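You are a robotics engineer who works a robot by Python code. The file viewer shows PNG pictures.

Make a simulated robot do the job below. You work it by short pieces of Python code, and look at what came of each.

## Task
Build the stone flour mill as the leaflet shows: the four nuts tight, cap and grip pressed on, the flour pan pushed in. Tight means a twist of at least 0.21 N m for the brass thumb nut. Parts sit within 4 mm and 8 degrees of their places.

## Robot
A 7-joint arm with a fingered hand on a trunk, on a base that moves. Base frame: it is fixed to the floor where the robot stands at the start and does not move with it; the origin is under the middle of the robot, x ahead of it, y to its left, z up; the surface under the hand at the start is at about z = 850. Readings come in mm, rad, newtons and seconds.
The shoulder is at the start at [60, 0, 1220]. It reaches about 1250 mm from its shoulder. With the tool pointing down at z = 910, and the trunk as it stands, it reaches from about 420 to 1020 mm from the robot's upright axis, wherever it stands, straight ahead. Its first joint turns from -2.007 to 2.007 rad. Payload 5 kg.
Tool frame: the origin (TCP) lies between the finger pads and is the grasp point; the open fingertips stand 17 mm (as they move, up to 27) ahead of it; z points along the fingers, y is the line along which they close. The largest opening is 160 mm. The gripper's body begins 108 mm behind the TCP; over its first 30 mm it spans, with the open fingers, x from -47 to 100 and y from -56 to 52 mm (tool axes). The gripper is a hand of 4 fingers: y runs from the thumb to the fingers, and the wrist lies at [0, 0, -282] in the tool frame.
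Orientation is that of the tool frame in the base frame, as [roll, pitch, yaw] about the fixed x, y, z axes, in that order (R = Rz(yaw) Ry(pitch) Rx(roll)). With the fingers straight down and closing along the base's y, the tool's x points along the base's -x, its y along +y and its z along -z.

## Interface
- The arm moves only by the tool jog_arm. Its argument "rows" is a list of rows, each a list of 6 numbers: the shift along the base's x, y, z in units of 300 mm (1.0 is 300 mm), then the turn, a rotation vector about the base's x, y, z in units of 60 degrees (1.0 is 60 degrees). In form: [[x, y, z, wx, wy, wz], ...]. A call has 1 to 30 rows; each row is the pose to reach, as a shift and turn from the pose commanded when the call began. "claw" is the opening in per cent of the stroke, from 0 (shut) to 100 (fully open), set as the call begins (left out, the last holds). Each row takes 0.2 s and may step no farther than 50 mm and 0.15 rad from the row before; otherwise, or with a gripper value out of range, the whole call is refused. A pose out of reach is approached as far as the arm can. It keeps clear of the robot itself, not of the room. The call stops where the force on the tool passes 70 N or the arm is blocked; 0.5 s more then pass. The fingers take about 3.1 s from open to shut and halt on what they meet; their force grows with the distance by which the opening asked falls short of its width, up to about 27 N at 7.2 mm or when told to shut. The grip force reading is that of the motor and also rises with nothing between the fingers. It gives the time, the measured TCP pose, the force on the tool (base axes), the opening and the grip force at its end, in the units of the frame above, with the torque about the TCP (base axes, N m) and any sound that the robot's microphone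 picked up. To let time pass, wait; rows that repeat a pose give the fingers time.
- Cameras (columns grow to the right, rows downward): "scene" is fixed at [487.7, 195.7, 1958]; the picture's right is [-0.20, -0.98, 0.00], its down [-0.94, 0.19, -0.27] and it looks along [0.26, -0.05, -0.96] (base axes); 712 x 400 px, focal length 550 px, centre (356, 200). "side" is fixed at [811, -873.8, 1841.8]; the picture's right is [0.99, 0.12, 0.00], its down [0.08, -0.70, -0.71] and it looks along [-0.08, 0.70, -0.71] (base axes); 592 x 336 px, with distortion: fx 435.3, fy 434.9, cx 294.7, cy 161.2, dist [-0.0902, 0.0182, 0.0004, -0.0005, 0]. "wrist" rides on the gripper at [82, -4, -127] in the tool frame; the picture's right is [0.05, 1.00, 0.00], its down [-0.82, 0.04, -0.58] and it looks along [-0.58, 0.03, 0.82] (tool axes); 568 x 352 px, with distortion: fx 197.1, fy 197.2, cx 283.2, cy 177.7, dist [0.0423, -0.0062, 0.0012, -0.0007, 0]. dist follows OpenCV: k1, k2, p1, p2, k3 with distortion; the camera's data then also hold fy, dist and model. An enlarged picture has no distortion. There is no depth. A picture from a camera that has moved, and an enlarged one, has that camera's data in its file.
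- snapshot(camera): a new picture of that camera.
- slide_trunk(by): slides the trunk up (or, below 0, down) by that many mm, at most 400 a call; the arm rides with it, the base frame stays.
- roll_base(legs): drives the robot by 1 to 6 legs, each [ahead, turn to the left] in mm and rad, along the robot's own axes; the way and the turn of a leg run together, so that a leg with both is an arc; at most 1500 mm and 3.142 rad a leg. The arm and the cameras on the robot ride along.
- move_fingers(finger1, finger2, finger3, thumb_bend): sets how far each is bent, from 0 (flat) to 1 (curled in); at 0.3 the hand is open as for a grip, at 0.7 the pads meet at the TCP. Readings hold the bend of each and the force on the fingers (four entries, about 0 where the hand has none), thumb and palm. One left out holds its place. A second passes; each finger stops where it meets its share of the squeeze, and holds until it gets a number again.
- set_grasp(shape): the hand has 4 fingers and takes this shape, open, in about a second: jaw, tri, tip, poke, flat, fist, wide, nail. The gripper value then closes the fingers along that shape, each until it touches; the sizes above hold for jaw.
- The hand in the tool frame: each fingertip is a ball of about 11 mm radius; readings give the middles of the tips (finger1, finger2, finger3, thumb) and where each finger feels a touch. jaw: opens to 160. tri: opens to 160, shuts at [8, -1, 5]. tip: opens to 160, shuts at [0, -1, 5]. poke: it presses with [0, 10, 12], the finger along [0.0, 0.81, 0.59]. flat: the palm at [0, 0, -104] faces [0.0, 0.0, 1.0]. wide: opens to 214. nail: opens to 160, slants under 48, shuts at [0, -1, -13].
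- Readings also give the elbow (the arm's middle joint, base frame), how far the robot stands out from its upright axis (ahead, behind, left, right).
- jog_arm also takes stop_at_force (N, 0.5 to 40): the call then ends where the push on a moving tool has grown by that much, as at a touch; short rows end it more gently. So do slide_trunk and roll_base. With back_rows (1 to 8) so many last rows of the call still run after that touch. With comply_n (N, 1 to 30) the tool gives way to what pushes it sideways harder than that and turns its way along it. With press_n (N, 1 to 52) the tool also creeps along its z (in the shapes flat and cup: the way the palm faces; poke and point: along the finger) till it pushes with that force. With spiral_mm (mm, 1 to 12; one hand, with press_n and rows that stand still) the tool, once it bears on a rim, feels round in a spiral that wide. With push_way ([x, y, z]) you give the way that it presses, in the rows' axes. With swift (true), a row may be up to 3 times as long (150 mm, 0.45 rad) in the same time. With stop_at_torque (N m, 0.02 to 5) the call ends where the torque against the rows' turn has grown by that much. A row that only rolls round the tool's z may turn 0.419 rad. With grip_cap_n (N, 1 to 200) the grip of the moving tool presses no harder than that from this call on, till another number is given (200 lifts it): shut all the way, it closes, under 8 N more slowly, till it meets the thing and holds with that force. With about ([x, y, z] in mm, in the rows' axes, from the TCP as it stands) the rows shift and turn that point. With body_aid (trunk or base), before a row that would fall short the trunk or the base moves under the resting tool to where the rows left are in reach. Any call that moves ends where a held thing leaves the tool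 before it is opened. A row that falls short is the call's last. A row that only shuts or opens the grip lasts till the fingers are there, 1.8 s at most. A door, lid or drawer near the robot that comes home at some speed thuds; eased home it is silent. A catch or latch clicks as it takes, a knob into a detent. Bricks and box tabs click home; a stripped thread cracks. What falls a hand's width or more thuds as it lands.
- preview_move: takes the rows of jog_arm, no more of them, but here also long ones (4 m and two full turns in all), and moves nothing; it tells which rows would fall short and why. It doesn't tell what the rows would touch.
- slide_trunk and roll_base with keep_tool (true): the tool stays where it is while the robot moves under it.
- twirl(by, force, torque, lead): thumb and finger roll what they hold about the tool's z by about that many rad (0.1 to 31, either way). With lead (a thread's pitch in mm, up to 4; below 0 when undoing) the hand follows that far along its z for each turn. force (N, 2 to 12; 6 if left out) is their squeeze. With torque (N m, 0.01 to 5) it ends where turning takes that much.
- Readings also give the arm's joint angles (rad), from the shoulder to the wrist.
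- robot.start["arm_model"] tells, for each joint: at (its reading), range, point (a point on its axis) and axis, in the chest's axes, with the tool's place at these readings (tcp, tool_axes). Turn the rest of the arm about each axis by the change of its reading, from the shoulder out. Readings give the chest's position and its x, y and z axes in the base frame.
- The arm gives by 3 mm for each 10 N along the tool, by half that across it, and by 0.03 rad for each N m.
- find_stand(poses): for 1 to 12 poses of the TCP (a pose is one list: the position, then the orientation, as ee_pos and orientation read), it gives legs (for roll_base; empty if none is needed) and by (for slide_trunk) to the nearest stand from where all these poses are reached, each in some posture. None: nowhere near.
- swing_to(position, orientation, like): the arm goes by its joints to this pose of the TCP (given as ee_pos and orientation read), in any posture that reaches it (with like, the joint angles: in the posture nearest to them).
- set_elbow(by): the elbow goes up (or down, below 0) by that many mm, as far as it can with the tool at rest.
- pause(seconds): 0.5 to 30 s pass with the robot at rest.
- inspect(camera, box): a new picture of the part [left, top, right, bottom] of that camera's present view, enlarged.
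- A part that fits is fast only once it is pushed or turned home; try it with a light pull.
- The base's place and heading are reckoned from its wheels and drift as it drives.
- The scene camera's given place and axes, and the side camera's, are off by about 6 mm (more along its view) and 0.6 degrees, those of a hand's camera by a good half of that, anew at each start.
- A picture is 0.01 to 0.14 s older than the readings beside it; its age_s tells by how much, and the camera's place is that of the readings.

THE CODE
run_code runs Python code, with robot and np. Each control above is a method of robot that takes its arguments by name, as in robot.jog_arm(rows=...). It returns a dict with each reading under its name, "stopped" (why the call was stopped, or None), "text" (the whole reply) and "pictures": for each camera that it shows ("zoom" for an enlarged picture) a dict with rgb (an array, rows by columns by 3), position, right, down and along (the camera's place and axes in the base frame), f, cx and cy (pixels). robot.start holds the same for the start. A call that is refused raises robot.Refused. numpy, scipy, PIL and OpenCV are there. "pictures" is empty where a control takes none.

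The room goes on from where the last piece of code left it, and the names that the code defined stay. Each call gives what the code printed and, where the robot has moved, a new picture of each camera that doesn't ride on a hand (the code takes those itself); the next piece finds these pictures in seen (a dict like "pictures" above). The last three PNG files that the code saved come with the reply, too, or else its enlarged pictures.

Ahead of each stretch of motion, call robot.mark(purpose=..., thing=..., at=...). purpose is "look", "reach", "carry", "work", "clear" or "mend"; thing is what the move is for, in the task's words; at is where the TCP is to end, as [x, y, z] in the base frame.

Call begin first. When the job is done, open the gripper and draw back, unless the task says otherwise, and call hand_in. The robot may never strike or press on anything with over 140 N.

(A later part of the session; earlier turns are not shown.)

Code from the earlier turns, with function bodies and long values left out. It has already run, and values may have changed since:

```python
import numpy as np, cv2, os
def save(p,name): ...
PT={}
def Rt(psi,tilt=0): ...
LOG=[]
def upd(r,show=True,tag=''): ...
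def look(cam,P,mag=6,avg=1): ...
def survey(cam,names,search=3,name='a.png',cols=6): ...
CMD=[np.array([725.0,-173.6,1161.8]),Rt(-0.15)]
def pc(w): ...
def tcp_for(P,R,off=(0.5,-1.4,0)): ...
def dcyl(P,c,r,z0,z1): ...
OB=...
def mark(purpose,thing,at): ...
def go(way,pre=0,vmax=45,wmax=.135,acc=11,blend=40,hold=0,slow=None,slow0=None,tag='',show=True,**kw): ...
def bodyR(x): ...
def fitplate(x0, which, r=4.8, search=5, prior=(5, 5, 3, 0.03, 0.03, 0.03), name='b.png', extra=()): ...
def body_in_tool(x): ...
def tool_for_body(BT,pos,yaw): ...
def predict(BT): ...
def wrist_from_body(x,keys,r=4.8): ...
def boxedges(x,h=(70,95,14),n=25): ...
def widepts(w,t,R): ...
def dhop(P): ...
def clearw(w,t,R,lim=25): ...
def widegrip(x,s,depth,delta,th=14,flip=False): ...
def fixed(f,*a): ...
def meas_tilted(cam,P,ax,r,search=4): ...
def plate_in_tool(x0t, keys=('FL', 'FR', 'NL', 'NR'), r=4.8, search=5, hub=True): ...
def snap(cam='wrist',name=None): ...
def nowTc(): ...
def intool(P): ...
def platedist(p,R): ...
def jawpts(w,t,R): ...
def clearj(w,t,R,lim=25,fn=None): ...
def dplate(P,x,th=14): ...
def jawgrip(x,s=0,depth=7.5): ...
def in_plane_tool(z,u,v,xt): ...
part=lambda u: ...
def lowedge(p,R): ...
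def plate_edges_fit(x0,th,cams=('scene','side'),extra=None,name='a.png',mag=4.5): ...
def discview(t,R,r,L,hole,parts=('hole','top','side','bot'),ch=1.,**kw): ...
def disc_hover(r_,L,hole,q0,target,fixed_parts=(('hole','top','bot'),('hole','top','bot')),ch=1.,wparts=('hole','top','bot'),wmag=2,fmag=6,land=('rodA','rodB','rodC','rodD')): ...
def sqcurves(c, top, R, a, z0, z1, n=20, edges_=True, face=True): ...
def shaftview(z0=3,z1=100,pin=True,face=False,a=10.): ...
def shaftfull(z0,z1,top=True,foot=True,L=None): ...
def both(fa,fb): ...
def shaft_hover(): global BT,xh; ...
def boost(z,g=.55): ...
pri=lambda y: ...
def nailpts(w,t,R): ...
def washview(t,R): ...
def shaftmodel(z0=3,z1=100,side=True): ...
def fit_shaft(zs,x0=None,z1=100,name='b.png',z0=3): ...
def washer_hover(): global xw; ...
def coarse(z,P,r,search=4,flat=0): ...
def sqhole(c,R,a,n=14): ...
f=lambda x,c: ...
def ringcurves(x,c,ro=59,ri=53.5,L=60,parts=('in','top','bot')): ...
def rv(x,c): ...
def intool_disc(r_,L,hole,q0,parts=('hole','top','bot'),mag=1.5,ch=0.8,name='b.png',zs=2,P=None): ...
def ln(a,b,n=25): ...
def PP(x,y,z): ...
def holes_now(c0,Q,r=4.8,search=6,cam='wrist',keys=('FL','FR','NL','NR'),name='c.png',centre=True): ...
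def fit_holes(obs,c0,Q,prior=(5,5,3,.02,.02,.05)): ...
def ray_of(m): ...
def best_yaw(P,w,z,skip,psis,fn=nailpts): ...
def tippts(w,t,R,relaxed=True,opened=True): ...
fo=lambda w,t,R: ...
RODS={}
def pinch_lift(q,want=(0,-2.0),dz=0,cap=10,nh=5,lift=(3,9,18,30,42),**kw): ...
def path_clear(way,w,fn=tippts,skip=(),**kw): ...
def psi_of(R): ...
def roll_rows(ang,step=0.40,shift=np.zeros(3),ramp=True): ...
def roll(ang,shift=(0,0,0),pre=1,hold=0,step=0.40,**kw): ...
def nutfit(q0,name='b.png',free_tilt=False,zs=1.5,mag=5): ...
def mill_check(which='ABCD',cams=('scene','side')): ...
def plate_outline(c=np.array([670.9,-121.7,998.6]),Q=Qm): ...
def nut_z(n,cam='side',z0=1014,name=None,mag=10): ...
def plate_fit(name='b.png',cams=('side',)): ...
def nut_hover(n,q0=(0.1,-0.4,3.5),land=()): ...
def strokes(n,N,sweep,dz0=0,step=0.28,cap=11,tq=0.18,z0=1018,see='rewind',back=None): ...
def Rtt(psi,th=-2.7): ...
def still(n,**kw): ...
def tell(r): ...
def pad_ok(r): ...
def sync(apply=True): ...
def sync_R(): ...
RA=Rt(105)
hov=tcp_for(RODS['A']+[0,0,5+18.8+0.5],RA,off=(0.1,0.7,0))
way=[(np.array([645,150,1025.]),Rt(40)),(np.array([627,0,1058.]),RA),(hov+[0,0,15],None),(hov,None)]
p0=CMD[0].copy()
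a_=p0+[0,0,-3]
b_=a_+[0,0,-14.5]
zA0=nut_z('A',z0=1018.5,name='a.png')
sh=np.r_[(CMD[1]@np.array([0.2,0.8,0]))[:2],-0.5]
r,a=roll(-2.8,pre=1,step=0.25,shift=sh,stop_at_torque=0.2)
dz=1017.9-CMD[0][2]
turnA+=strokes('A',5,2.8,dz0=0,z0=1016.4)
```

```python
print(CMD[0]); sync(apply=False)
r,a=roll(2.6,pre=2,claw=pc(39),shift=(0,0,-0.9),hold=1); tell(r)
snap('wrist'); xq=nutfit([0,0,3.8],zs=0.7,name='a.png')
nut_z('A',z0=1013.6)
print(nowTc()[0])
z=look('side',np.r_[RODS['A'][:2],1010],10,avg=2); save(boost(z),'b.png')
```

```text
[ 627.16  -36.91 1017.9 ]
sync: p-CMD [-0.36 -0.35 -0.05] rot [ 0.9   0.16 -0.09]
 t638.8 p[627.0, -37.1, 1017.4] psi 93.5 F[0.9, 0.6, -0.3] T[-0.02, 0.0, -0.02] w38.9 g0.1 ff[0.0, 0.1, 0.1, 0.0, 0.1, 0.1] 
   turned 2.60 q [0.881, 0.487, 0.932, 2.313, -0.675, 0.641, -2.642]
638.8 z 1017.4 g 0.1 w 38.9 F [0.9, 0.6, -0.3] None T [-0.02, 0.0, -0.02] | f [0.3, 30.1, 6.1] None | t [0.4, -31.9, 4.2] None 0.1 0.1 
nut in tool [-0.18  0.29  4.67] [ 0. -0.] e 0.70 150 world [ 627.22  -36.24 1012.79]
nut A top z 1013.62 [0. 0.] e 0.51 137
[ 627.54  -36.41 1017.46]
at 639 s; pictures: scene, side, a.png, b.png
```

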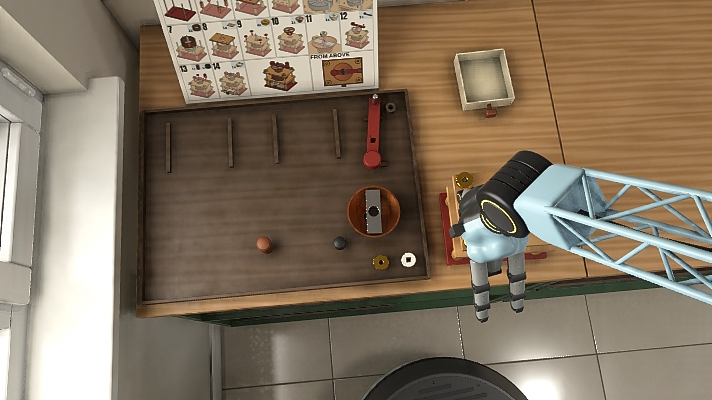

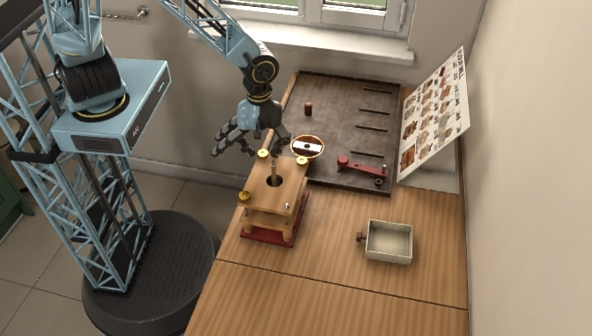

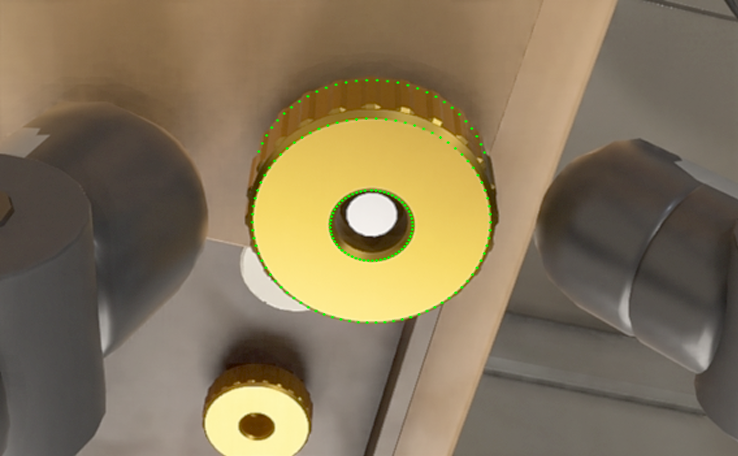

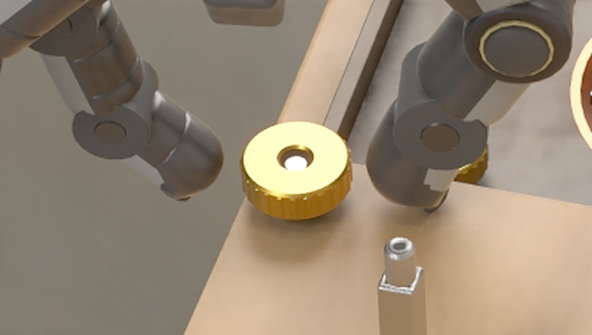

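```python
rows=[[0,0,-0.4/300,0,0,0]]*5
r=robot.jog_arm(rows=rows,claw=0,grip_cap_n=11); upd(r,False); CMD[0]=CMD[0]+[0,0,-0.4]; tell(r)
r=still(2,claw=0,grip_cap_n=17); tell(r)
if pad_ok(r):
    base=0.0
    for i in range(5):
        r,a=roll(-0.5,pre=0,step=0.075,stop_at_torque=max(0.1,0.28-base)); turnA+=-a; tell(r)
        base=max(0,r['ft_torque'][2])
        if r['stopped'] or not pad_ok(r): break
print(turnA)
nut_z('A',z0=1013.4,name='b.png')
snap('wrist'); xq=nutfit([0,0,3.8],zs=0.7,name='a.png')
```

```text
641.0 z 1017.1 g 11.1 w 25.0 F [-0.2, -0.5, 0.0] [-0.09, -0.19, -0.08] T [0.01, 0.02, -0.01] | f [0.3, 21.9, 6.3] [-0.3, 13.0, 6.1] | t [0.1, -25.0, 3.5] [-0.4, -14.9, 5.0] 10.2 10.0 
641.6 z 1017.0 g 16.5 w 24.8 F [0.2, -1.0, 0.1] [-0.05, 0.32, -0.32] T [0.0, -0.02, 0.02] | f [0.3, 21.9, 6.3] [0.4, 14.0, 5.7] | t [-0.3, -24.5, 4.0] [0.0, -15.1, 5.7] 15.0 14.8 
 t643.3 p[627.7, -37.3, 1017.2] psi 65.0 F[-0.1, 1.9, 0.3] T[0.03, 0.0, 0.0] w24.8 g16.8 ff[0.0, 16.1, 0.1, 0.1, 15.6, 0.0] touch: [-, [-0.3, 14.0, 7.2], -, [-0.3, -14.9, 5.5]]
   turned -0.50 q [0.787, 0.435, 0.808, 2.318, -0.571, 0.59, -2.244]
643.3 z 1017.2 g 16.8 w 24.8 F [-0.1, 1.9, 0.3] None T [0.03, 0.0, 0.0] | f [0.3, 21.9, 6.3] [-0.3, 14.0, 7.2] | t [-0.3, -24.5, 4.0] [-0.3, -14.9, 5.5] 16.1 15.6 
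 t645.4 p[627.8, -37.1, 1017.2] psi 36.3 F[-0.6, 0.8, 0.6] T[-0.03, 0.0, 0.0] w24.7 g17.4 ff[0.0, 15.8, 0.0, 0.0, 15.4, 0.1] touch: [-, [-0.3, 13.2, 6.0], -, [0.1, -15.2, 4.9]]
   turned -0.50 q [0.682, 0.394, 0.682, 2.32, -0.468, 0.555, -1.84]
645.4 z 1017.2 g 17.4 w 24.7 F [-0.6, 0.8, 0.6] None T [-0.03, 0.0, 0.0] | f [0.3, 21.9, 6.3] [-0.3, 13.2, 6.0] | t [-0.3, -24.5, 4.0] [0.1, -15.2, 4.9] 15.8 15.4 
 t647.1 p[627.9, -37.1, 1017.1] psi 7.5 F[-0.9, -0.5, -0.5] T[-0.01, 0.02, 0.04] w24.7 g17.2 ff[0.0, 15.9, 0.0, 0.0, 15.8, 0.0] touch: [-, [0.3, 13.6, 5.5], -, [0.0, -14.0, 5.4]]
   turned -0.50 q [0.572, 0.365, 0.553, 2.32, -0.372, 0.531, -1.428]
647.1 z 1017.1 g 17.2 w 24.7 F [-0.9, -0.5, -0.5] None T [-0.01, 0.02, 0.04] | f [0.3, 21.9, 6.3] [0.3, 13.6, 5.5] | t [-0.3, -24.5, 4.0] [0.0, -14.0, 5.4] 15.9 15.8 
 t648.8 p[627.9, -37.2, 1016.9] psi -20.9 F[1.9, -0.3, 1.0] T[0.01, 0.01, 0.07] w24.6 g17.0 ff[0.0, 16.6, 0.0, 0.1, 16.3, 0.1] touch: [-, [-0.9, 14.5, 6.1], -, [1.4, -14.4, 4.4]]
   turned -0.50 q [0.461, 0.344, 0.426, 2.321, -0.283, 0.515, -1.014]
648.8 z 1016.9 g 17.0 w 24.6 F [1.9, -0.3, 1.0] None T [0.01, 0.01, 0.07] | f [0.3, 21.9, 6.3] [-0.9, 14.5, 6.1] | t [-0.3, -24.5, 4.0] [1.4, -14.4, 4.4] 16.6 16.3 
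 t650.5 p[627.9, -37.4, 1016.9] psi -49.5 F[0.1, 1.3, 0.5] T[0.02, 0.02, 0.21] w24.6 g17.2 ff[0.0, 18.1, 0.0, 0.0, 16.1, 0.0] touch: [-, [-1.4, 14.9, 6.2], -, [0.6, -15.3, 5.2]]
   turned -0.50 q [0.347, 0.33, 0.3, 2.32, -0.201, 0.506, -0.595]
650.5 z 1016.9 g 17.2 w 24.6 F [0.1, 1.3, 0.5] None T [0.02, 0.02, 0.21] | f [0.3, 21.9, 6.3] [-1.4, 14.9, 6.2] | t [-0.3, -24.5, 4.0] [0.6, -15.3, 5.2] 18.1 16.1 
27.7
nut A top z 1013.22 [0. 0.] e 0.48 116
nut in tool [0.28 0.56 3.1 ] [-0.  0.] e 0.54 130 world [ 626.14  -36.61 1012.88]
at 650 s; pictures: scene, side, b.png, a.png
```

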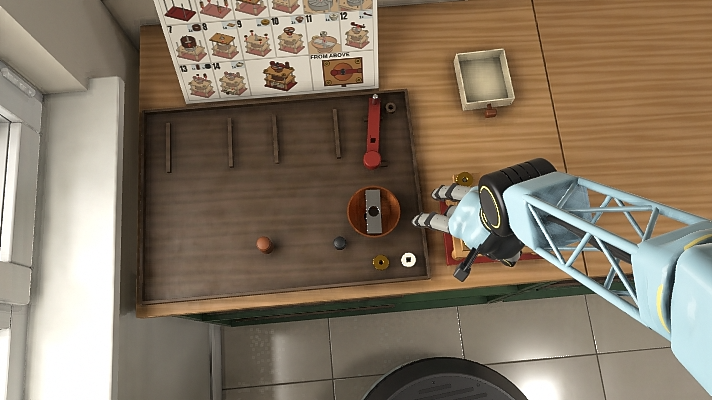

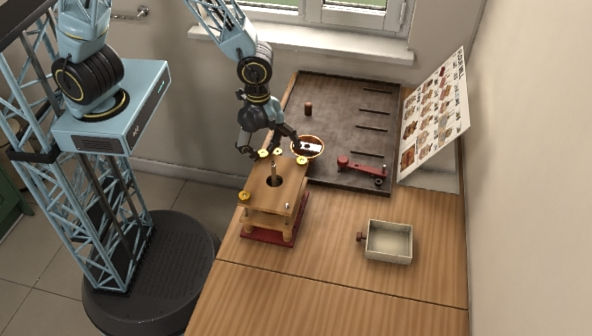

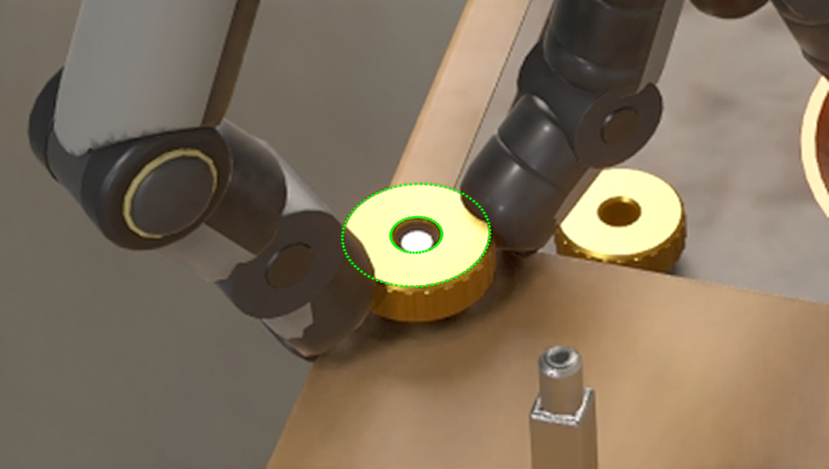

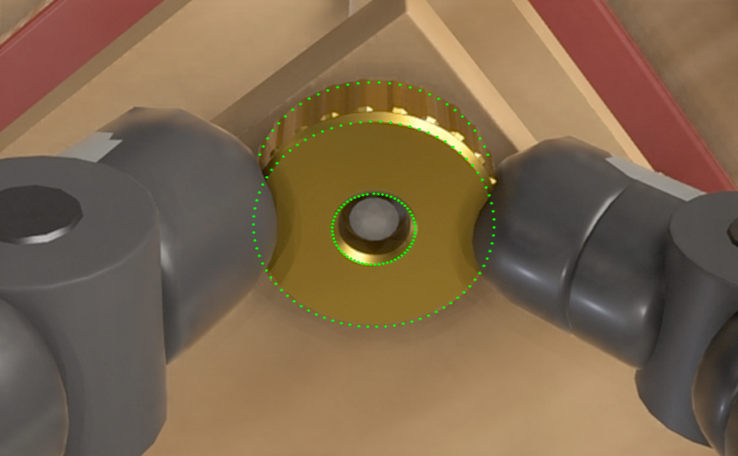

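```python
for i in range(2):
    r,a=roll(-0.115,pre=0,step=0.04,hold=1,stop_at_torque=0.15); turnA+=-a; tell(r)
    if r['stopped'] or not pad_ok(r) or r['ft_torque'][2]>0.30: break
print(turnA)
nut_z('A',z0=1013.2); xp=plate_fit(); mill_check('C')
```

```text
t651.3 p[627.6, -37.3, 1017.1] psi -56.2 F[3.7, 1.1, 0.4] T[0.01, -0.02, 0.26] w24.6 g16.3 ff[0.0, 18.2, 0.0, 0.0, 15.2, 0.1] touch: [-, [-0.9, 15.0, 6.2], -, [1.0, -15.7, 5.1]]
   turned -0.12 q [0.321, 0.326, 0.272, 2.321, -0.18, 0.504, -0.497]
651.3 z 1017.1 g 16.3 w 24.6 F [3.7, 1.1, 0.4] None T [0.01, -0.02, 0.26] | f [0.3, 21.9, 6.3] [-0.9, 15.0, 6.2] | t [0.9, -24.4, 3.0] [1.0, -15.7, 5.1] 18.2 15.2 
 t652.3 p[627.6, -37.2, 1016.7] psi -62.9 F[2.5, -0.3, 3.2] T[0.0, 0.02, 0.23] w24.6 g17.0 ff[0.0, 18.3, 0.1, 0.0, 17.0, 0.0] touch: [-, [-1.0, 15.6, 6.0], -, [1.7, -14.7, 5.6]]
   turned -0.12 q [0.295, 0.325, 0.243, 2.321, -0.162, 0.501, -0.398]
652.3 z 1016.7 g 17.0 w 24.6 F [2.5, -0.3, 3.2] None T [0.0, 0.02, 0.23] | f [0.3, 21.9, 6.3] [-1.0, 15.6, 6.0] | t [-0.9, -24.0, 3.9] [1.7, -14.7, 5.6] 18.3 17.0 
27.929999999999996
nut A top z 1013.22 [0. 0.] e 0.49 122
plate [ 671.44 -121.85  997.39] [-0.13 -0.02 -0.02] e 0.22 195 z at rods [997.17, 997.25, 997.6, 997.52]
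C [('side', [-0.09, 0.02])]
at 652 s; pictures: scene, side, b.png
```

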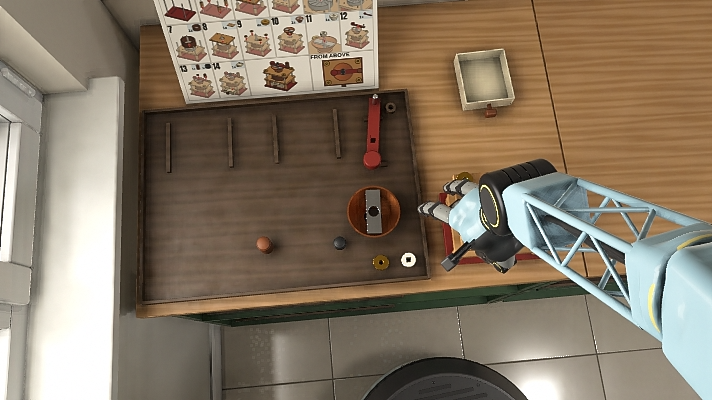

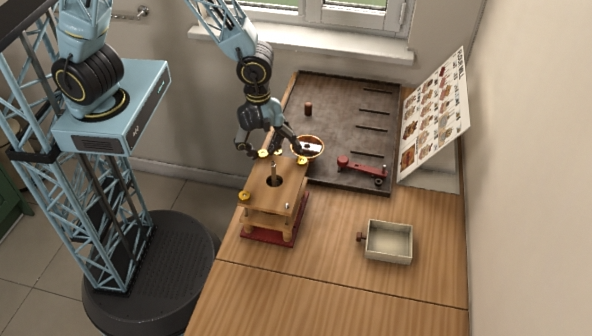

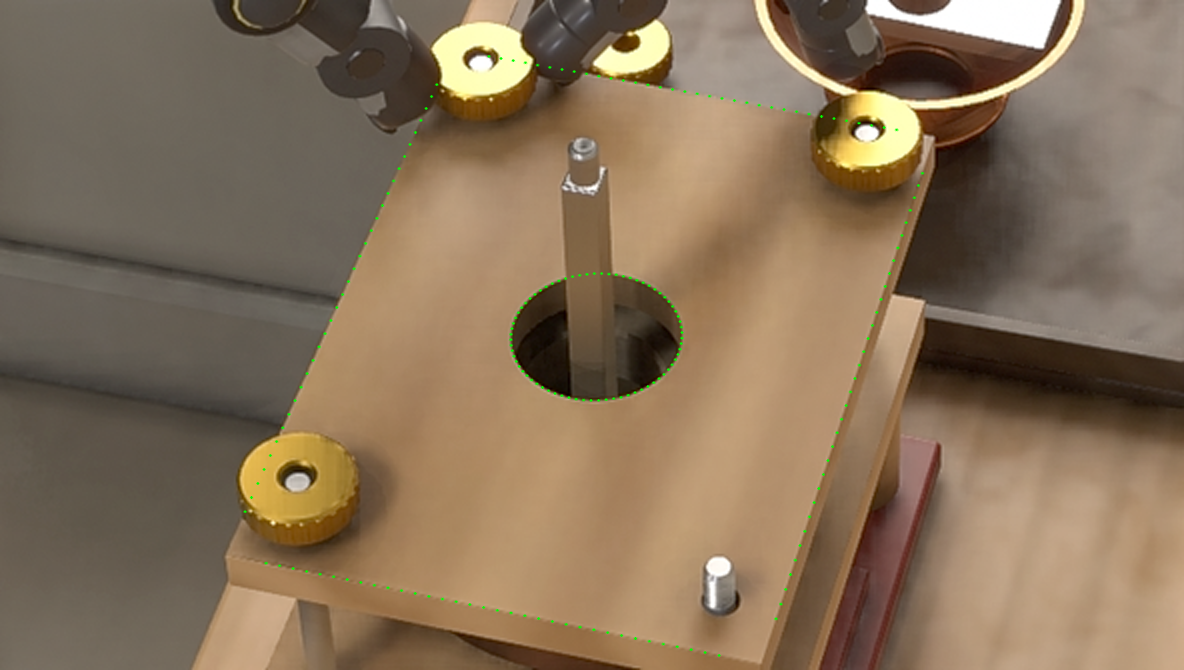

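```python
r=still(2,claw=0,grip_cap_n=1.5); tell(r)
r,a=roll(0.7,pre=0,step=0.14,claw=0,grip_cap_n=1.5); tell(r)
for cap,n in ((10,4),(16,2),(21,2)):
    r=still(n,claw=0,grip_cap_n=cap); tell(r)
    if not pad_ok(r): break
snap('wrist'); xq=nutfit([0,0,3.8],zs=0.7,name='a.png')
```

```text
653.1 z 1016.9 g 2.4 w 24.7 F [0.9, 0.1, 3.2] [1.94, -0.49, 2.94] T [0.01, -0.04, 0.12] | f [0.4, 22.7, 7.4] [-0.5, 14.9, 6.4] | t [-0.6, -24.9, 4.2] [0.8, -14.2, 5.2] 5.9 4.7 
 t654.5 p[627.2, -37.5, 1017.0] psi -23.0 F[0.4, 0.1, -0.4] T[-0.01, -0.01, 0.02] w23.2 g1.8 ff[0.0, 1.1, 0.0, 0.0, 0.5, 0.0] touch: [-, [0.4, 14.6, 5.8], -, [0.5, -14.3, 4.6]]
   turned 0.70 q [0.449, 0.34, 0.412, 2.321, -0.269, 0.513, -0.995]
654.5 z 1017.0 g 1.8 w 23.2 F [0.4, 0.1, -0.4] None T [-0.01, -0.01, 0.02] | f [-0.7, 21.9, 5.7] [0.4, 14.6, 5.8] | t [-0.3, -24.1, 3.5] [0.5, -14.3, 4.6] 1.1 0.5 
655.8 z 1017.0 g 10.3 w 20.9 F [0.7, 1.6, 0.2] [0.52, 0.87, -0.25] T [0.0, -0.02, 0.02] | f [0.6, 19.7, 5.3] [-0.5, 14.7, 5.6] | t [0.0, -22.6, 3.8] [-0.5, -14.0, 4.7] 9.0 7.5 
nut in tool [-0.17  0.9   3.46] [-0.  0.] e 0.64 128 world [ 627.51  -36.75 1013.34]
at 656 s; pictures: scene, side, a.png
```

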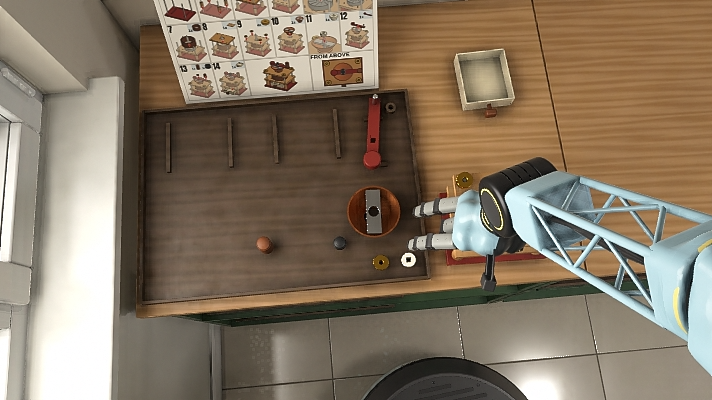

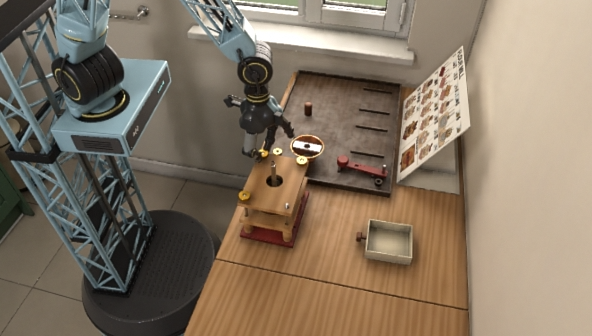

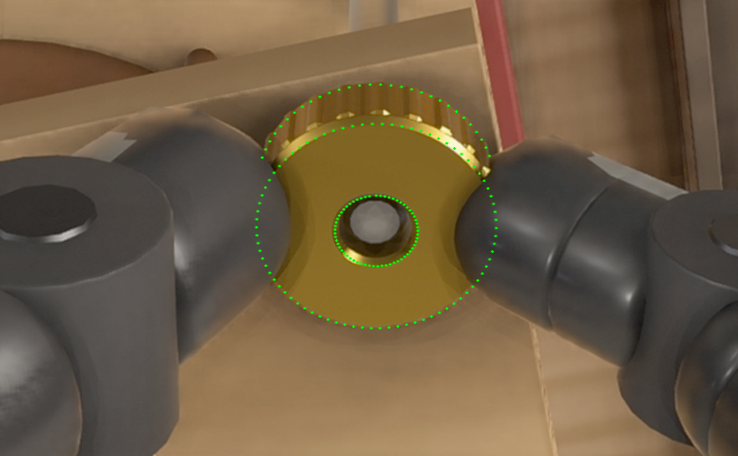

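```python
r=still(2,claw=0,grip_cap_n=17); tell(r)
for i in range(5):
    r,a=roll(-0.12,pre=0,step=0.05,stop_at_torque=0.3); tell(r)
    if r['stopped'] or r['ee_pos'][2]>1018.4 or r['ft_torque'][2]>0.28 or r['grip_force']<12: break
nut_z('A',z0=1013.2)
```

```text
656.5 z 1016.9 g 16.3 w 21.2 F [0.1, 1.0, 1.3] [0.5, 0.7, -0.18] T [0.0, 0.02, -0.02] | f [0.6, 19.7, 5.3] [0.0, 14.7, 5.6] | t [0.2, -21.8, 3.0] [0.2, -13.8, 5.5] 14.8 13.3 
 t657.4 p[627.3, -37.4, 1017.0] psi -29.7 F[-0.6, 1.1, 0.7] T[-0.01, 0.02, 0.17] w21.2 g17.1 ff[0.0, 15.9, 0.0, 0.1, 15.5, 0.1] touch: [-, [0.5, 14.5, 5.6], -, [1.0, -14.2, 4.8]]
   turned -0.12 q [0.421, 0.337, 0.382, 2.321, -0.251, 0.511, -0.895]
657.4 z 1017.0 g 17.1 w 21.2 F [-0.6, 1.1, 0.7] None T [-0.01, 0.02, 0.17] | f [0.6, 19.7, 5.3] [0.5, 14.5, 5.6] | t [0.2, -21.8, 3.0] [1.0, -14.2, 4.8] 15.9 15.5 
 t658.1 p[627.5, -37.4, 1017.1] psi -36.0 F[0.9, -0.2, 2.5] T[-0.04, -0.01, 0.25] w21.0 g17.0 ff[0.0, 17.2, 0.0, 0.1, 17.9, 0.1] touch: [-, [-1.7, 14.8, 5.9], -, [1.2, -15.1, 5.1]]
   turned -0.12 q [0.393, 0.335, 0.351, 2.32, -0.234, 0.511, -0.798]
658.1 z 1017.1 g 17.0 w 21.0 F [0.9, -0.2, 2.5] None T [-0.04, -0.01, 0.25] | f [0.6, 19.7, 5.3] [-1.7, 14.8, 5.9] | t [0.2, -21.8, 3.0] [1.2, -15.1, 5.1] 17.2 17.9 
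 t659.0 p[627.7, -37.4, 1017.0] psi -43.3 F[0.0, -0.4, 3.3] T[0.0, 0.02, 0.31] w21.1 g16.9 ff[0.0, 17.9, 0.0, 0.1, 18.2, 0.1] touch: [-, [-1.0, 14.5, 6.0], -, [1.7, -15.7, 5.2]]
   turned -0.12 q [0.36, 0.332, 0.318, 2.32, -0.216, 0.511, -0.686]
659.0 z 1017.0 g 16.9 w 21.1 F [0.0, -0.4, 3.3] None T [0.0, 0.02, 0.31] | f [0.6, 19.7, 5.3] [-1.0, 14.5, 6.0] | t [0.2, -21.8, 3.0] [1.7, -15.7, 5.2] 17.9 18.2 
nut A top z 1013.22 [-0.  0.] e 0.48 108
at 659 s; pictures: scene, side, 1494_zoom.png, 1495_zoom.png, 1496_zoom.png
```

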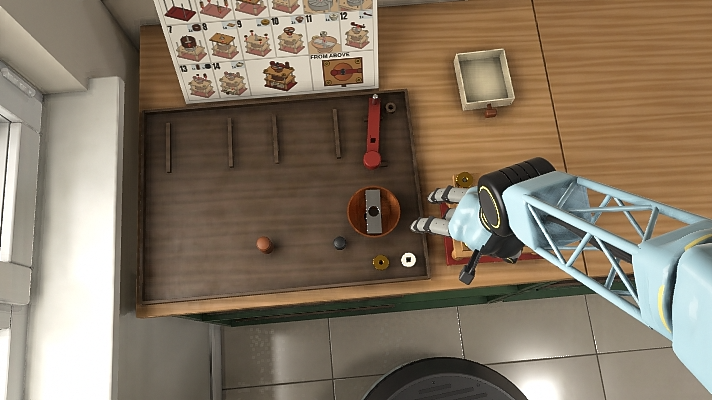

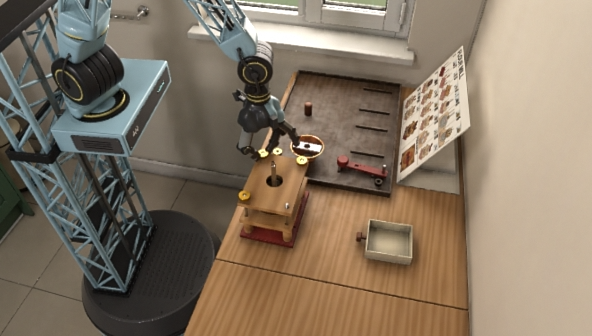

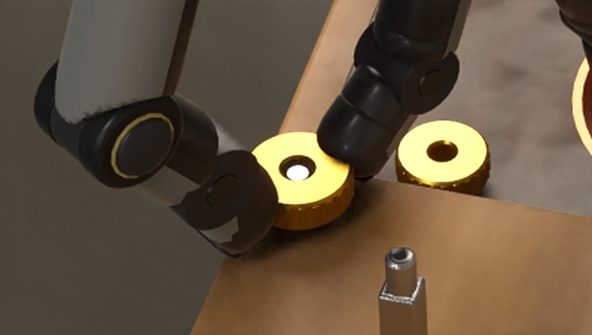

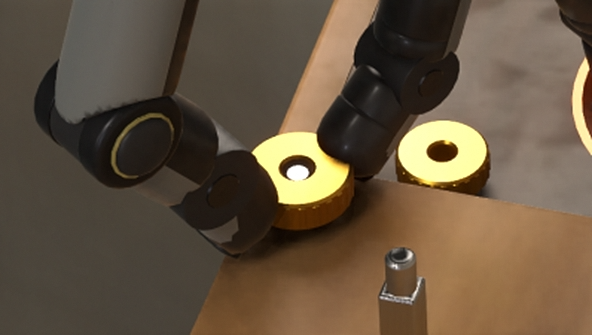

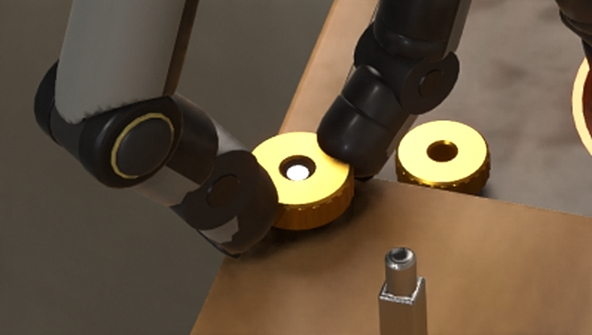

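```python
OB['nutA']=fixed(dcyl,RODS['A'][:2],15,998,1013.6)
survey('scene',['nut3','bear'],search=2,name='a.png')
for w in (37,39):
    print(w,[(p,m,k,i) for p,m,k,i in best_yaw(PT['nut3'],w,877,['nut3'],range(-44,-30,2),fn=fo)])
print([(p,m,k,i) for p,m,k,i in best_yaw(PT['nut3'],38,877,['nut3'],range(18,33,2),fn=fo)])
for psi in (-38,25):
    R=Rt(psi); t=tcp_for([PT['nut3'][0],PT['nut3'][1],877],R,off=(0,-1.2,0))
    print(psi,clearj(38,t,R,lim=15,fn=fo),clearj(38,t,R,lim=6,fn=tippts))
print(CMD[0],psi_of(CMD[1])); sync(apply=False)
```

```text
scene nut3 [-0.22 -0.12] r 4.48 e 0.50 k 71
scene bear [-0.04  0.04] r 14.01 e 0.24 k 65
37 [(-44, 0.4, 'hopper', 3), (-42, 3.2, 'hopper', 3), (-40, 4.3, 'rimF', 0), (-38, 5.2, 'rimF', 0), (-36, 4.7, 'bear', 0), (-34, 3.8, 'bear', 0), (-32, 2.9, 'bear', 0)]
39 [(-44, 0.4, 'hopper', 3), (-42, 2.8, 'rimF', 0), (-40, 3.8, 'rimF', 0), (-38, 4.7, 'rimF', 0), (-36, 4.3, 'bear', 0), (-34, 3.3, 'bear', 0), (-32, 2.4, 'bear', 0)]
[(18, 2.2, 'bear', 0), (20, 3.1, 'bear', 0), (22, 4.1, 'bear', 0), (24, 5.1, 'bear', 0), (26, 4.7, 'rimF', 1), (28, 3.7, 'rimF', 1), (30, 2.8, 'rimF', 1), (32, 1.9, 'rimF', 1)]
-38 {'hopper': (8.6, 3), 'rimF': (4.8, 0), 'nut3': (2.8, 0), 'bear': (5.5, 0)} {'hopper': (-2.8, 13), 'rimF': (4.8, 0), 'nut3': (2.8, 0), 'bear': (5.5, 0), 'cap': (5.0, 12)}
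25 {'rimF': (5.3, 1), 'nut3': (2.8, 0), 'bear': (5.5, 0)} {'rimF': (-3.4, 13), 'nut3': (2.8, 0), 'bear': (5.5, 0)}
[ 627.16  -36.91 1016.6 ] -43.39606893888323
sync: p-CMD [-0.04 -0.4  -0.35] rot [-0.11 -0.2  -0.28]
at 659 s; pictures: scene, side, a.png
```

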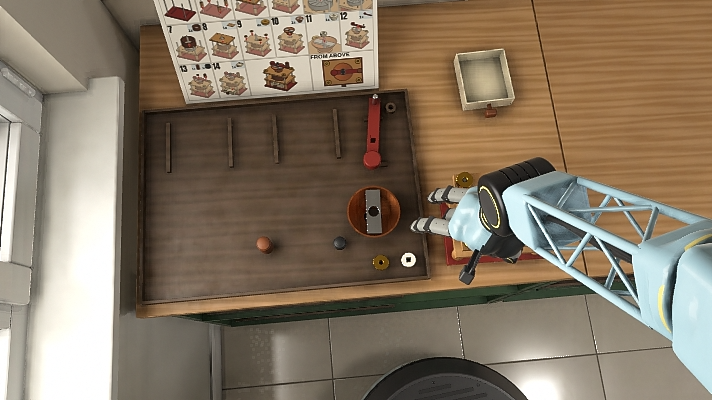

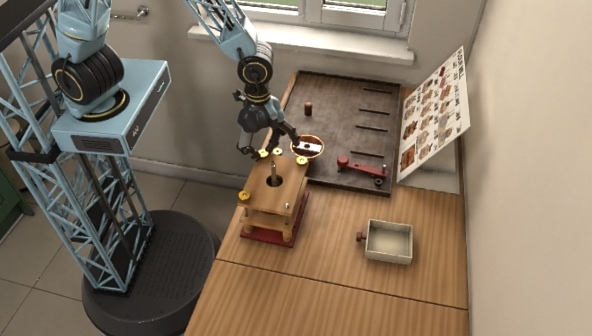

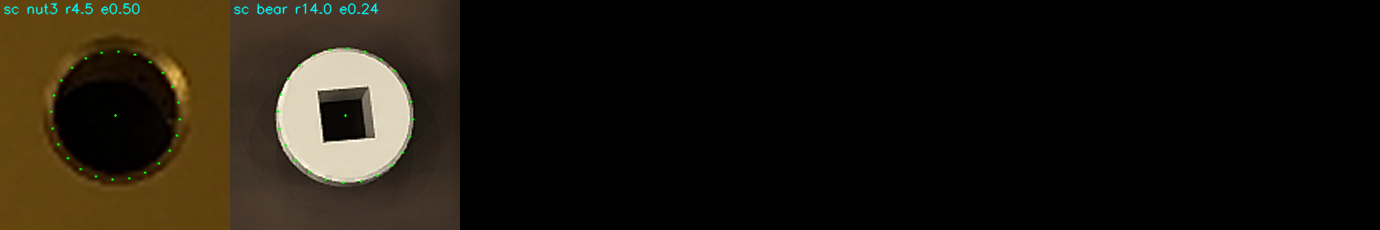

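```python
R3=Rt(25)
P3=np.array(PT['nut3'])+[-0.2,-0.1,0]
tg=tcp_for([P3[0],P3[1],894.],R3,off=(0,-1.3,0))
p0=CMD[0].copy()
way=[(np.array([p0[0],p0[1],1046.]),None),(np.array([632,60,1046.]),Rt(5)),(np.array([tg[0],tg[1],960.]),R3),(tg,None)]
path_clear(way,39,blend=25,skip=('nutA','rodA'),fn=fo)
mark('reach','thumb nut',[tg[0],tg[1],877])
r=go(way,pre=2,claw=pc(39),blend=25,slow0=(8,6),slow=(25,12),hold=1)
snap('wrist','a.png')
xq=nutfit(intool(P3),zs=0.5)
print(intool(P3))
```

```text
14 {'mill': (12.3, 0, [627.0, -37.0, 1028.0]), 'hopper': (22.9, 0, [641.0, 118.0, 894.0]), 'rimF': (12.8, 1, [641.0, 118.0, 894.0]), 'nut3': (9.3, 1, [641.0, 118.0, 894.0]), 'bear': (11.2, 0, [641.0, 118.0, 894.0])}
 t664.3 p[639.0, 117.4, 894.0] psi 24.9 F[-0.8, -0.5, -0.2] T[0.02, -0.02, -0.01] w39.4 g0.0 ff[0.0, 0.0, 0.0, 0.0, 0.1, 0.0] err[-1.7 -0.4  0. ] [ 0.11 -0.01 -0.1 ] 
nut in tool [-1.15 -0.53 21.49] [-0. -0.] e 0.48 151 world [641.2  116.62 873.61]
[-1.13 -0.55 21.91]
at 664 s; pictures: scene, side, a.png, b.png
```

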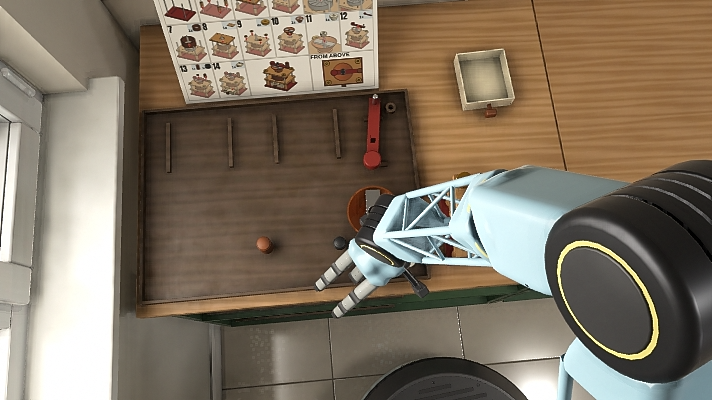

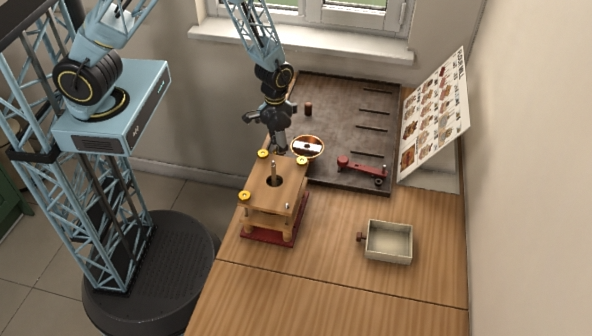

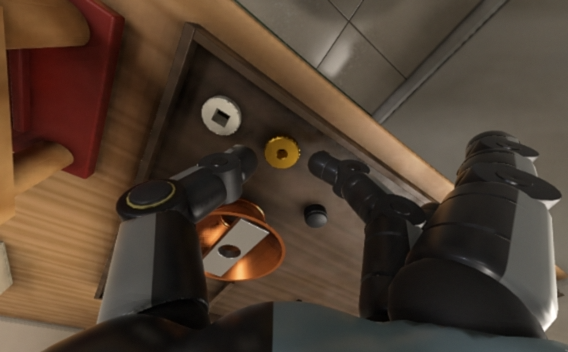

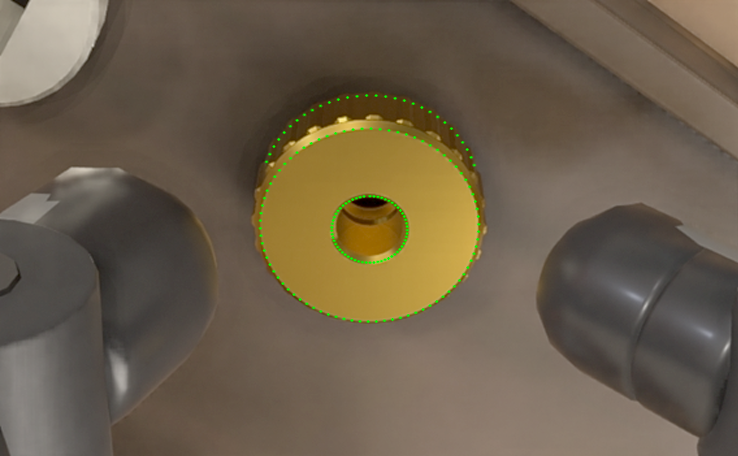

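```python
d=CMD[1]@np.array([-1.1,0.7,0]); d[2]=0
p0=CMD[0].copy()
r=go([(p0+d+[0,0,-3],None),(p0+d+[0,0,-17.3],None)],vmax=4.5,acc=3,blend=0.5,stop_at_force=3)
assert not r['stopped']
r=pinch_lift([0,-1.2],want=(0,-1.2),cap=10,nh=4); tell(r)
snap('wrist','a.png')
xq=nutfit([0,-0.3,3.8],zs=0.5)
OB.pop('nut3',None)
for psi in (-40,-48,-55,-150,-230,-238):
    print(psi,clearj(41,np.r_[RODS['C'][:2],1017.5],Rt(psi),lim=30,fn=tippts))
RC=Rt(-45)
hov=tcp_for(RODS['C']+[0,0,5+18.8+0.5],RC,off=(0.1,xq[1],0))
way=[(np.array([655,85,1050.]),Rt(15)),(np.array([690,-50,1105.]),Rt(-25)),(np.array([735,-200,1105.]),RC),(hov+[0,0,15],None),(hov,None)]
path_clear(way,30,blend=30)
```

```text
t665.8 p[641.4, 117.9, 876.4] psi 24.9 F[0.7, 0.1, 0.0] T[0.0, 0.04, -0.04] w39.4 g0.0 ff[0.1, 0.0, 0.0, 0.0, 0.1, 0.0] err[ 0.  -1.  -0.3] [ 0.11 -0.01 -0.1 ] 
 t668.8 p[641.4, 119.1, 917.9] psi 24.9 F[0.1, 0.1, -0.3] T[-0.02, 0.01, -0.03] w26.0 g9.9 ff[0.0, 7.9, 0.1, 0.1, 7.8, 0.1] touch: [-, [0.1, 12.9, 6.2], -, [1.5, -17.6, 5.6]]
668.8 z 917.9 g 9.9 w 26.0 F [0.1, 0.1, -0.3] None T [-0.02, 0.01, -0.03] | f [0.1, 21.0, 5.4] [0.1, 12.9, 6.2] | t [0.0, -26.6, 3.6] [1.5, -17.6, 5.6] 7.9 7.8 
nut in tool [ 1.17 -0.87  4.03] [-0. -0.] e 0.47 126 world [640.49 116.59 913.98]
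-40 {'rodC': (14.6, 1), 'mill': (1.2, 1)}
-48 {'rodC': (14.6, 1), 'mill': (1.9, 1)}
-55 {'rodC': (14.6, 1), 'mill': (2.3, 0)}
-150 {'rodC': (14.6, 1), 'mill': (1.2, 0), 'shaft': (13.3, 0)}
-230 {'rodC': (14.6, 1), 'mill': (2.1, 1), 'nutD': (28.9, 13)}
-238 {'rodC': (14.6, 1), 'rodD': (26.1, 13), 'mill': (1.3, 1), 'nutD': (15.1, 13)}
16 {'hopper': (26.2, 0, [643.0, 116.0, 931.0]), 'shaft': (21.7, 0, [707.0, -108.0, 1105.0]), 'rodC': (16.5, 1, [716.0, -206.0, 1035.0]), 'mill': (19.0, 1, [716.0, -206.0, 1035.0])}
at 669 s; pictures: scene, side, a.png, b.png
```

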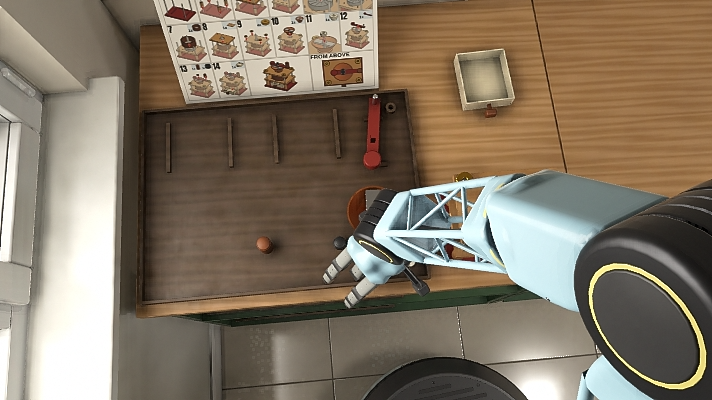

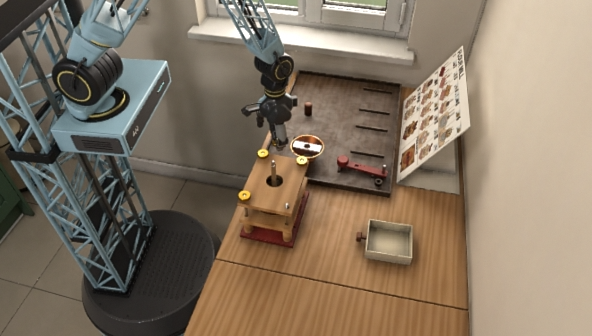

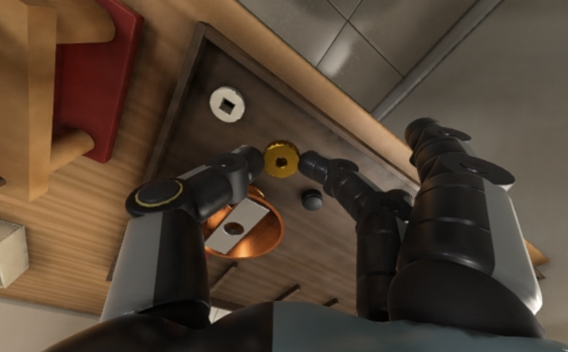

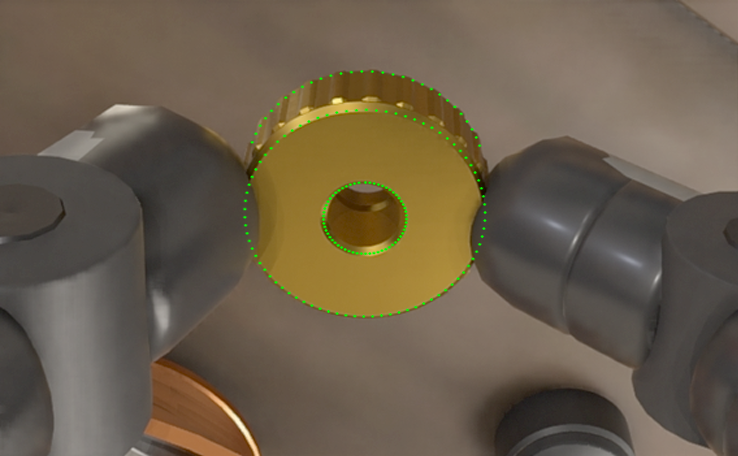

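```python
hov=tcp_for(RODS['C']+[0,0,5+18.8+0.5],RC,off=(1.0,-0.9,0))
way=[(np.array([655,85,1050.]),Rt(15)),(np.array([692,-50,1103.]),Rt(-25)),(np.array([722,-190,1103.]),RC),(hov+[0,0,15],None),(hov,None)]
path_clear(way,30,blend=30)
mark('carry','thumb nut',[hov[0],hov[1],1021])
r=go(way,blend=30,slow=(20,10),hold=1); print(r['joint angles'])
res=nut_hover('C',q0=(1.0,-0.9,4.0))
```

```text
16 {'hopper': (26.1, 0, [643.0, 116.0, 930.0]), 'shaft': (17.3, 0, [703.0, -100.0, 1103.0]), 'rodC': (16.5, 1, [717.0, -207.0, 1035.0]), 'mill': (19.0, 1, [717.0, -207.0, 1035.0])}
 t672.7 p[716.5, -207.6, 1036.7] psi -45.2 F[-0.8, 0.1, -1.0] T[-0.01, -0.02, 0.02] w25.4 g10.1 ff[0.0, 8.2, 0.1, 0.0, 7.8, 0.0] err[-0.3 -0.7  1.4] [-0.02 -0.39 -0.24] touch: [-, [0.3, 14.4, 5.9], -, [2.9, -16.2, 5.8]]
[0.595, 0.475, 0.284, 2.004, -0.202, 0.684, -0.965]
nut in tool [ 1.78 -0.46  2.75] [-0.  0.] e 0.57 135 world [ 714.99 -207.35 1033.17]
wrist: top-rod [-0.51 -0.56 22.17]
fixed: top-rod [-0.52 -0.94 21.1 ] e 0.74 273
at 673 s; pictures: scene, side, c.png, b.png, a.png
```

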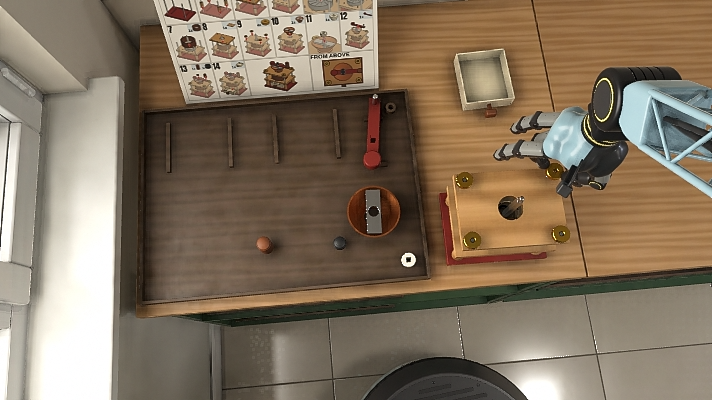

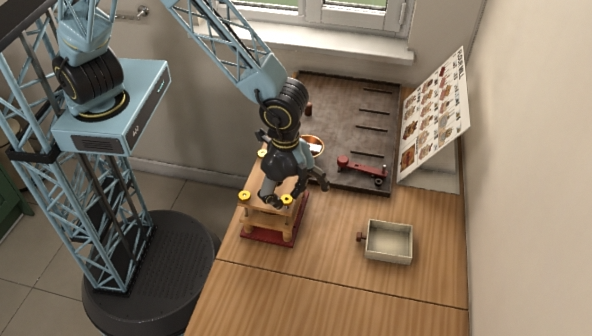

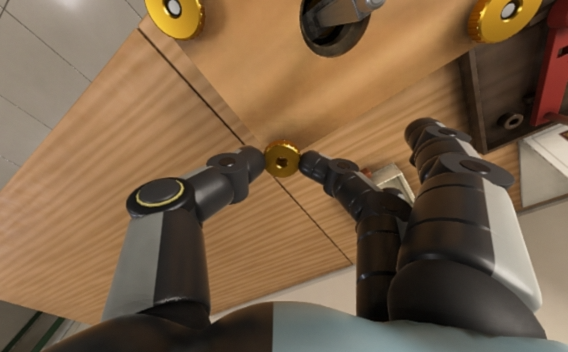

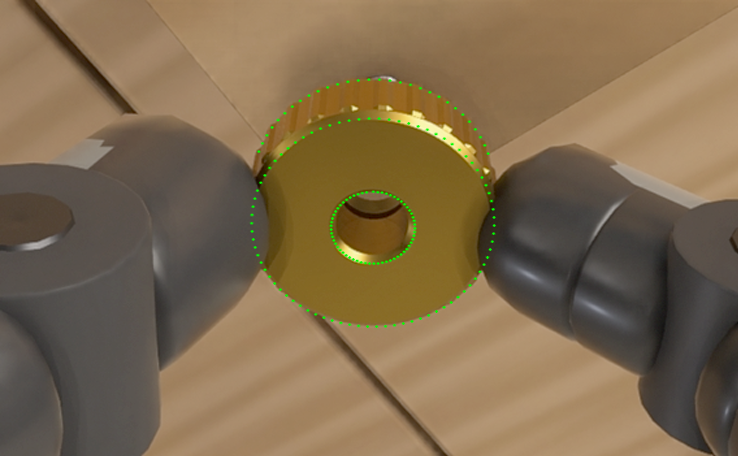

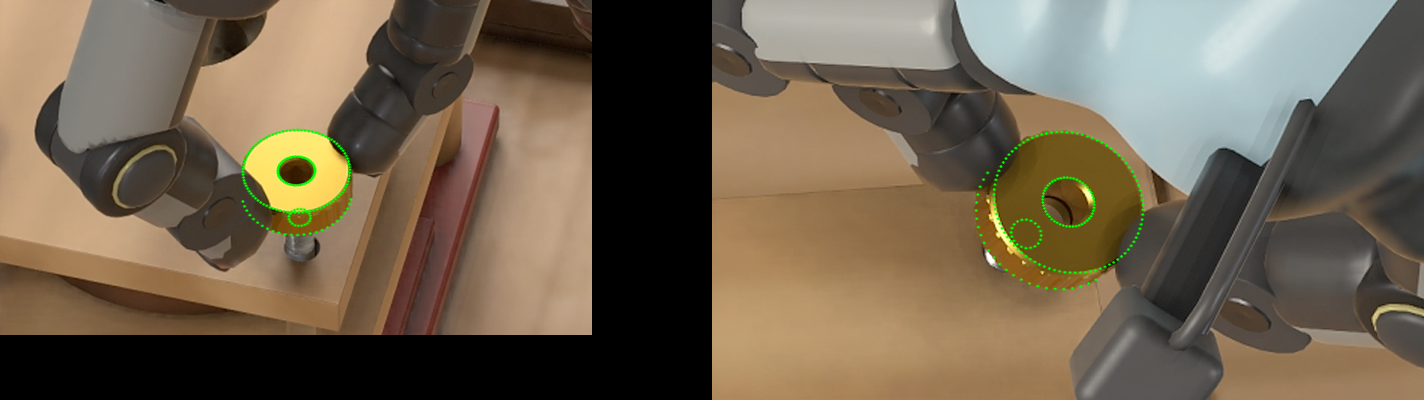

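```python
xp=plate_fit(cams=('scene','side'))
for n in 'ABD': nut_z(n,z0=1013.4)
p0=CMD[0].copy()
a_=p0+[0.1,0.6,-3]; b_=a_+[0,0,-15]
r=go([(a_,None),(b_,None)],vmax=2.5,acc=2,blend=0.3,stop_at_force=3)
assert r['stopped']
CMD[0]=np.array([b_[0],b_[1],r['ee_pos'][2]]); CMD[1]=RC.copy(); sync()
zC0=nut_z('C',z0=1018.5,name='a.png')
snap('wrist'); xq=nutfit([1,-0.6,3.5],zs=0.5,name='c.png')
```

```text
plate [ 672.01 -122.61  998.79] [0.24 0.15 0.06] e 0.29 285 z at rods [999.27, 998.91, 998.32, 998.68]
nut A top z 1013.34 [0.15 0.  ] e 0.45 112
nut B top z 1013.08 [0. 0.] e 0.76 31
nut D top z 1013.89 [0. 0.] e 0.80 141
 t674.3 p[717.8, -205.7, 1027.9] psi -45.2 F[2.2, 1.0, 3.1] T[0.01, 0.0, 0.02] w16.9 g4.9 ff[0.1, 2.8, 0.0, 0.0, 1.6, 0.0] err[ 0.9  0.6 10.6] [-0.02 -0.39 -0.24] STOP: stopped in row 5: the force on the tool changed by as much as was asked; the commanded pose now lies on the row's line, as far along as the tool got touch: [-, [-0.8, 7.8, 7.9], -, [1.1, -14.5, 13.1]] | stopped in row 5: the force on the tool changed by as much as was asked; the commanded pose now lies on the row's line, as far along as the tool got
sync: p-CMD [-0.21 -0.06  0.25] rot [-0.68 -0.99 -0.29]
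nut C top z 1018.87 [-0. -0.] e 0.59 33
nut in tool [-0.24  0.77  6.79] [ 0. -0.] e 0.55 55 world [ 718.45 -205.53 1022.56]
at 674 s; pictures: scene, side, b.png, a.png, c.png
```

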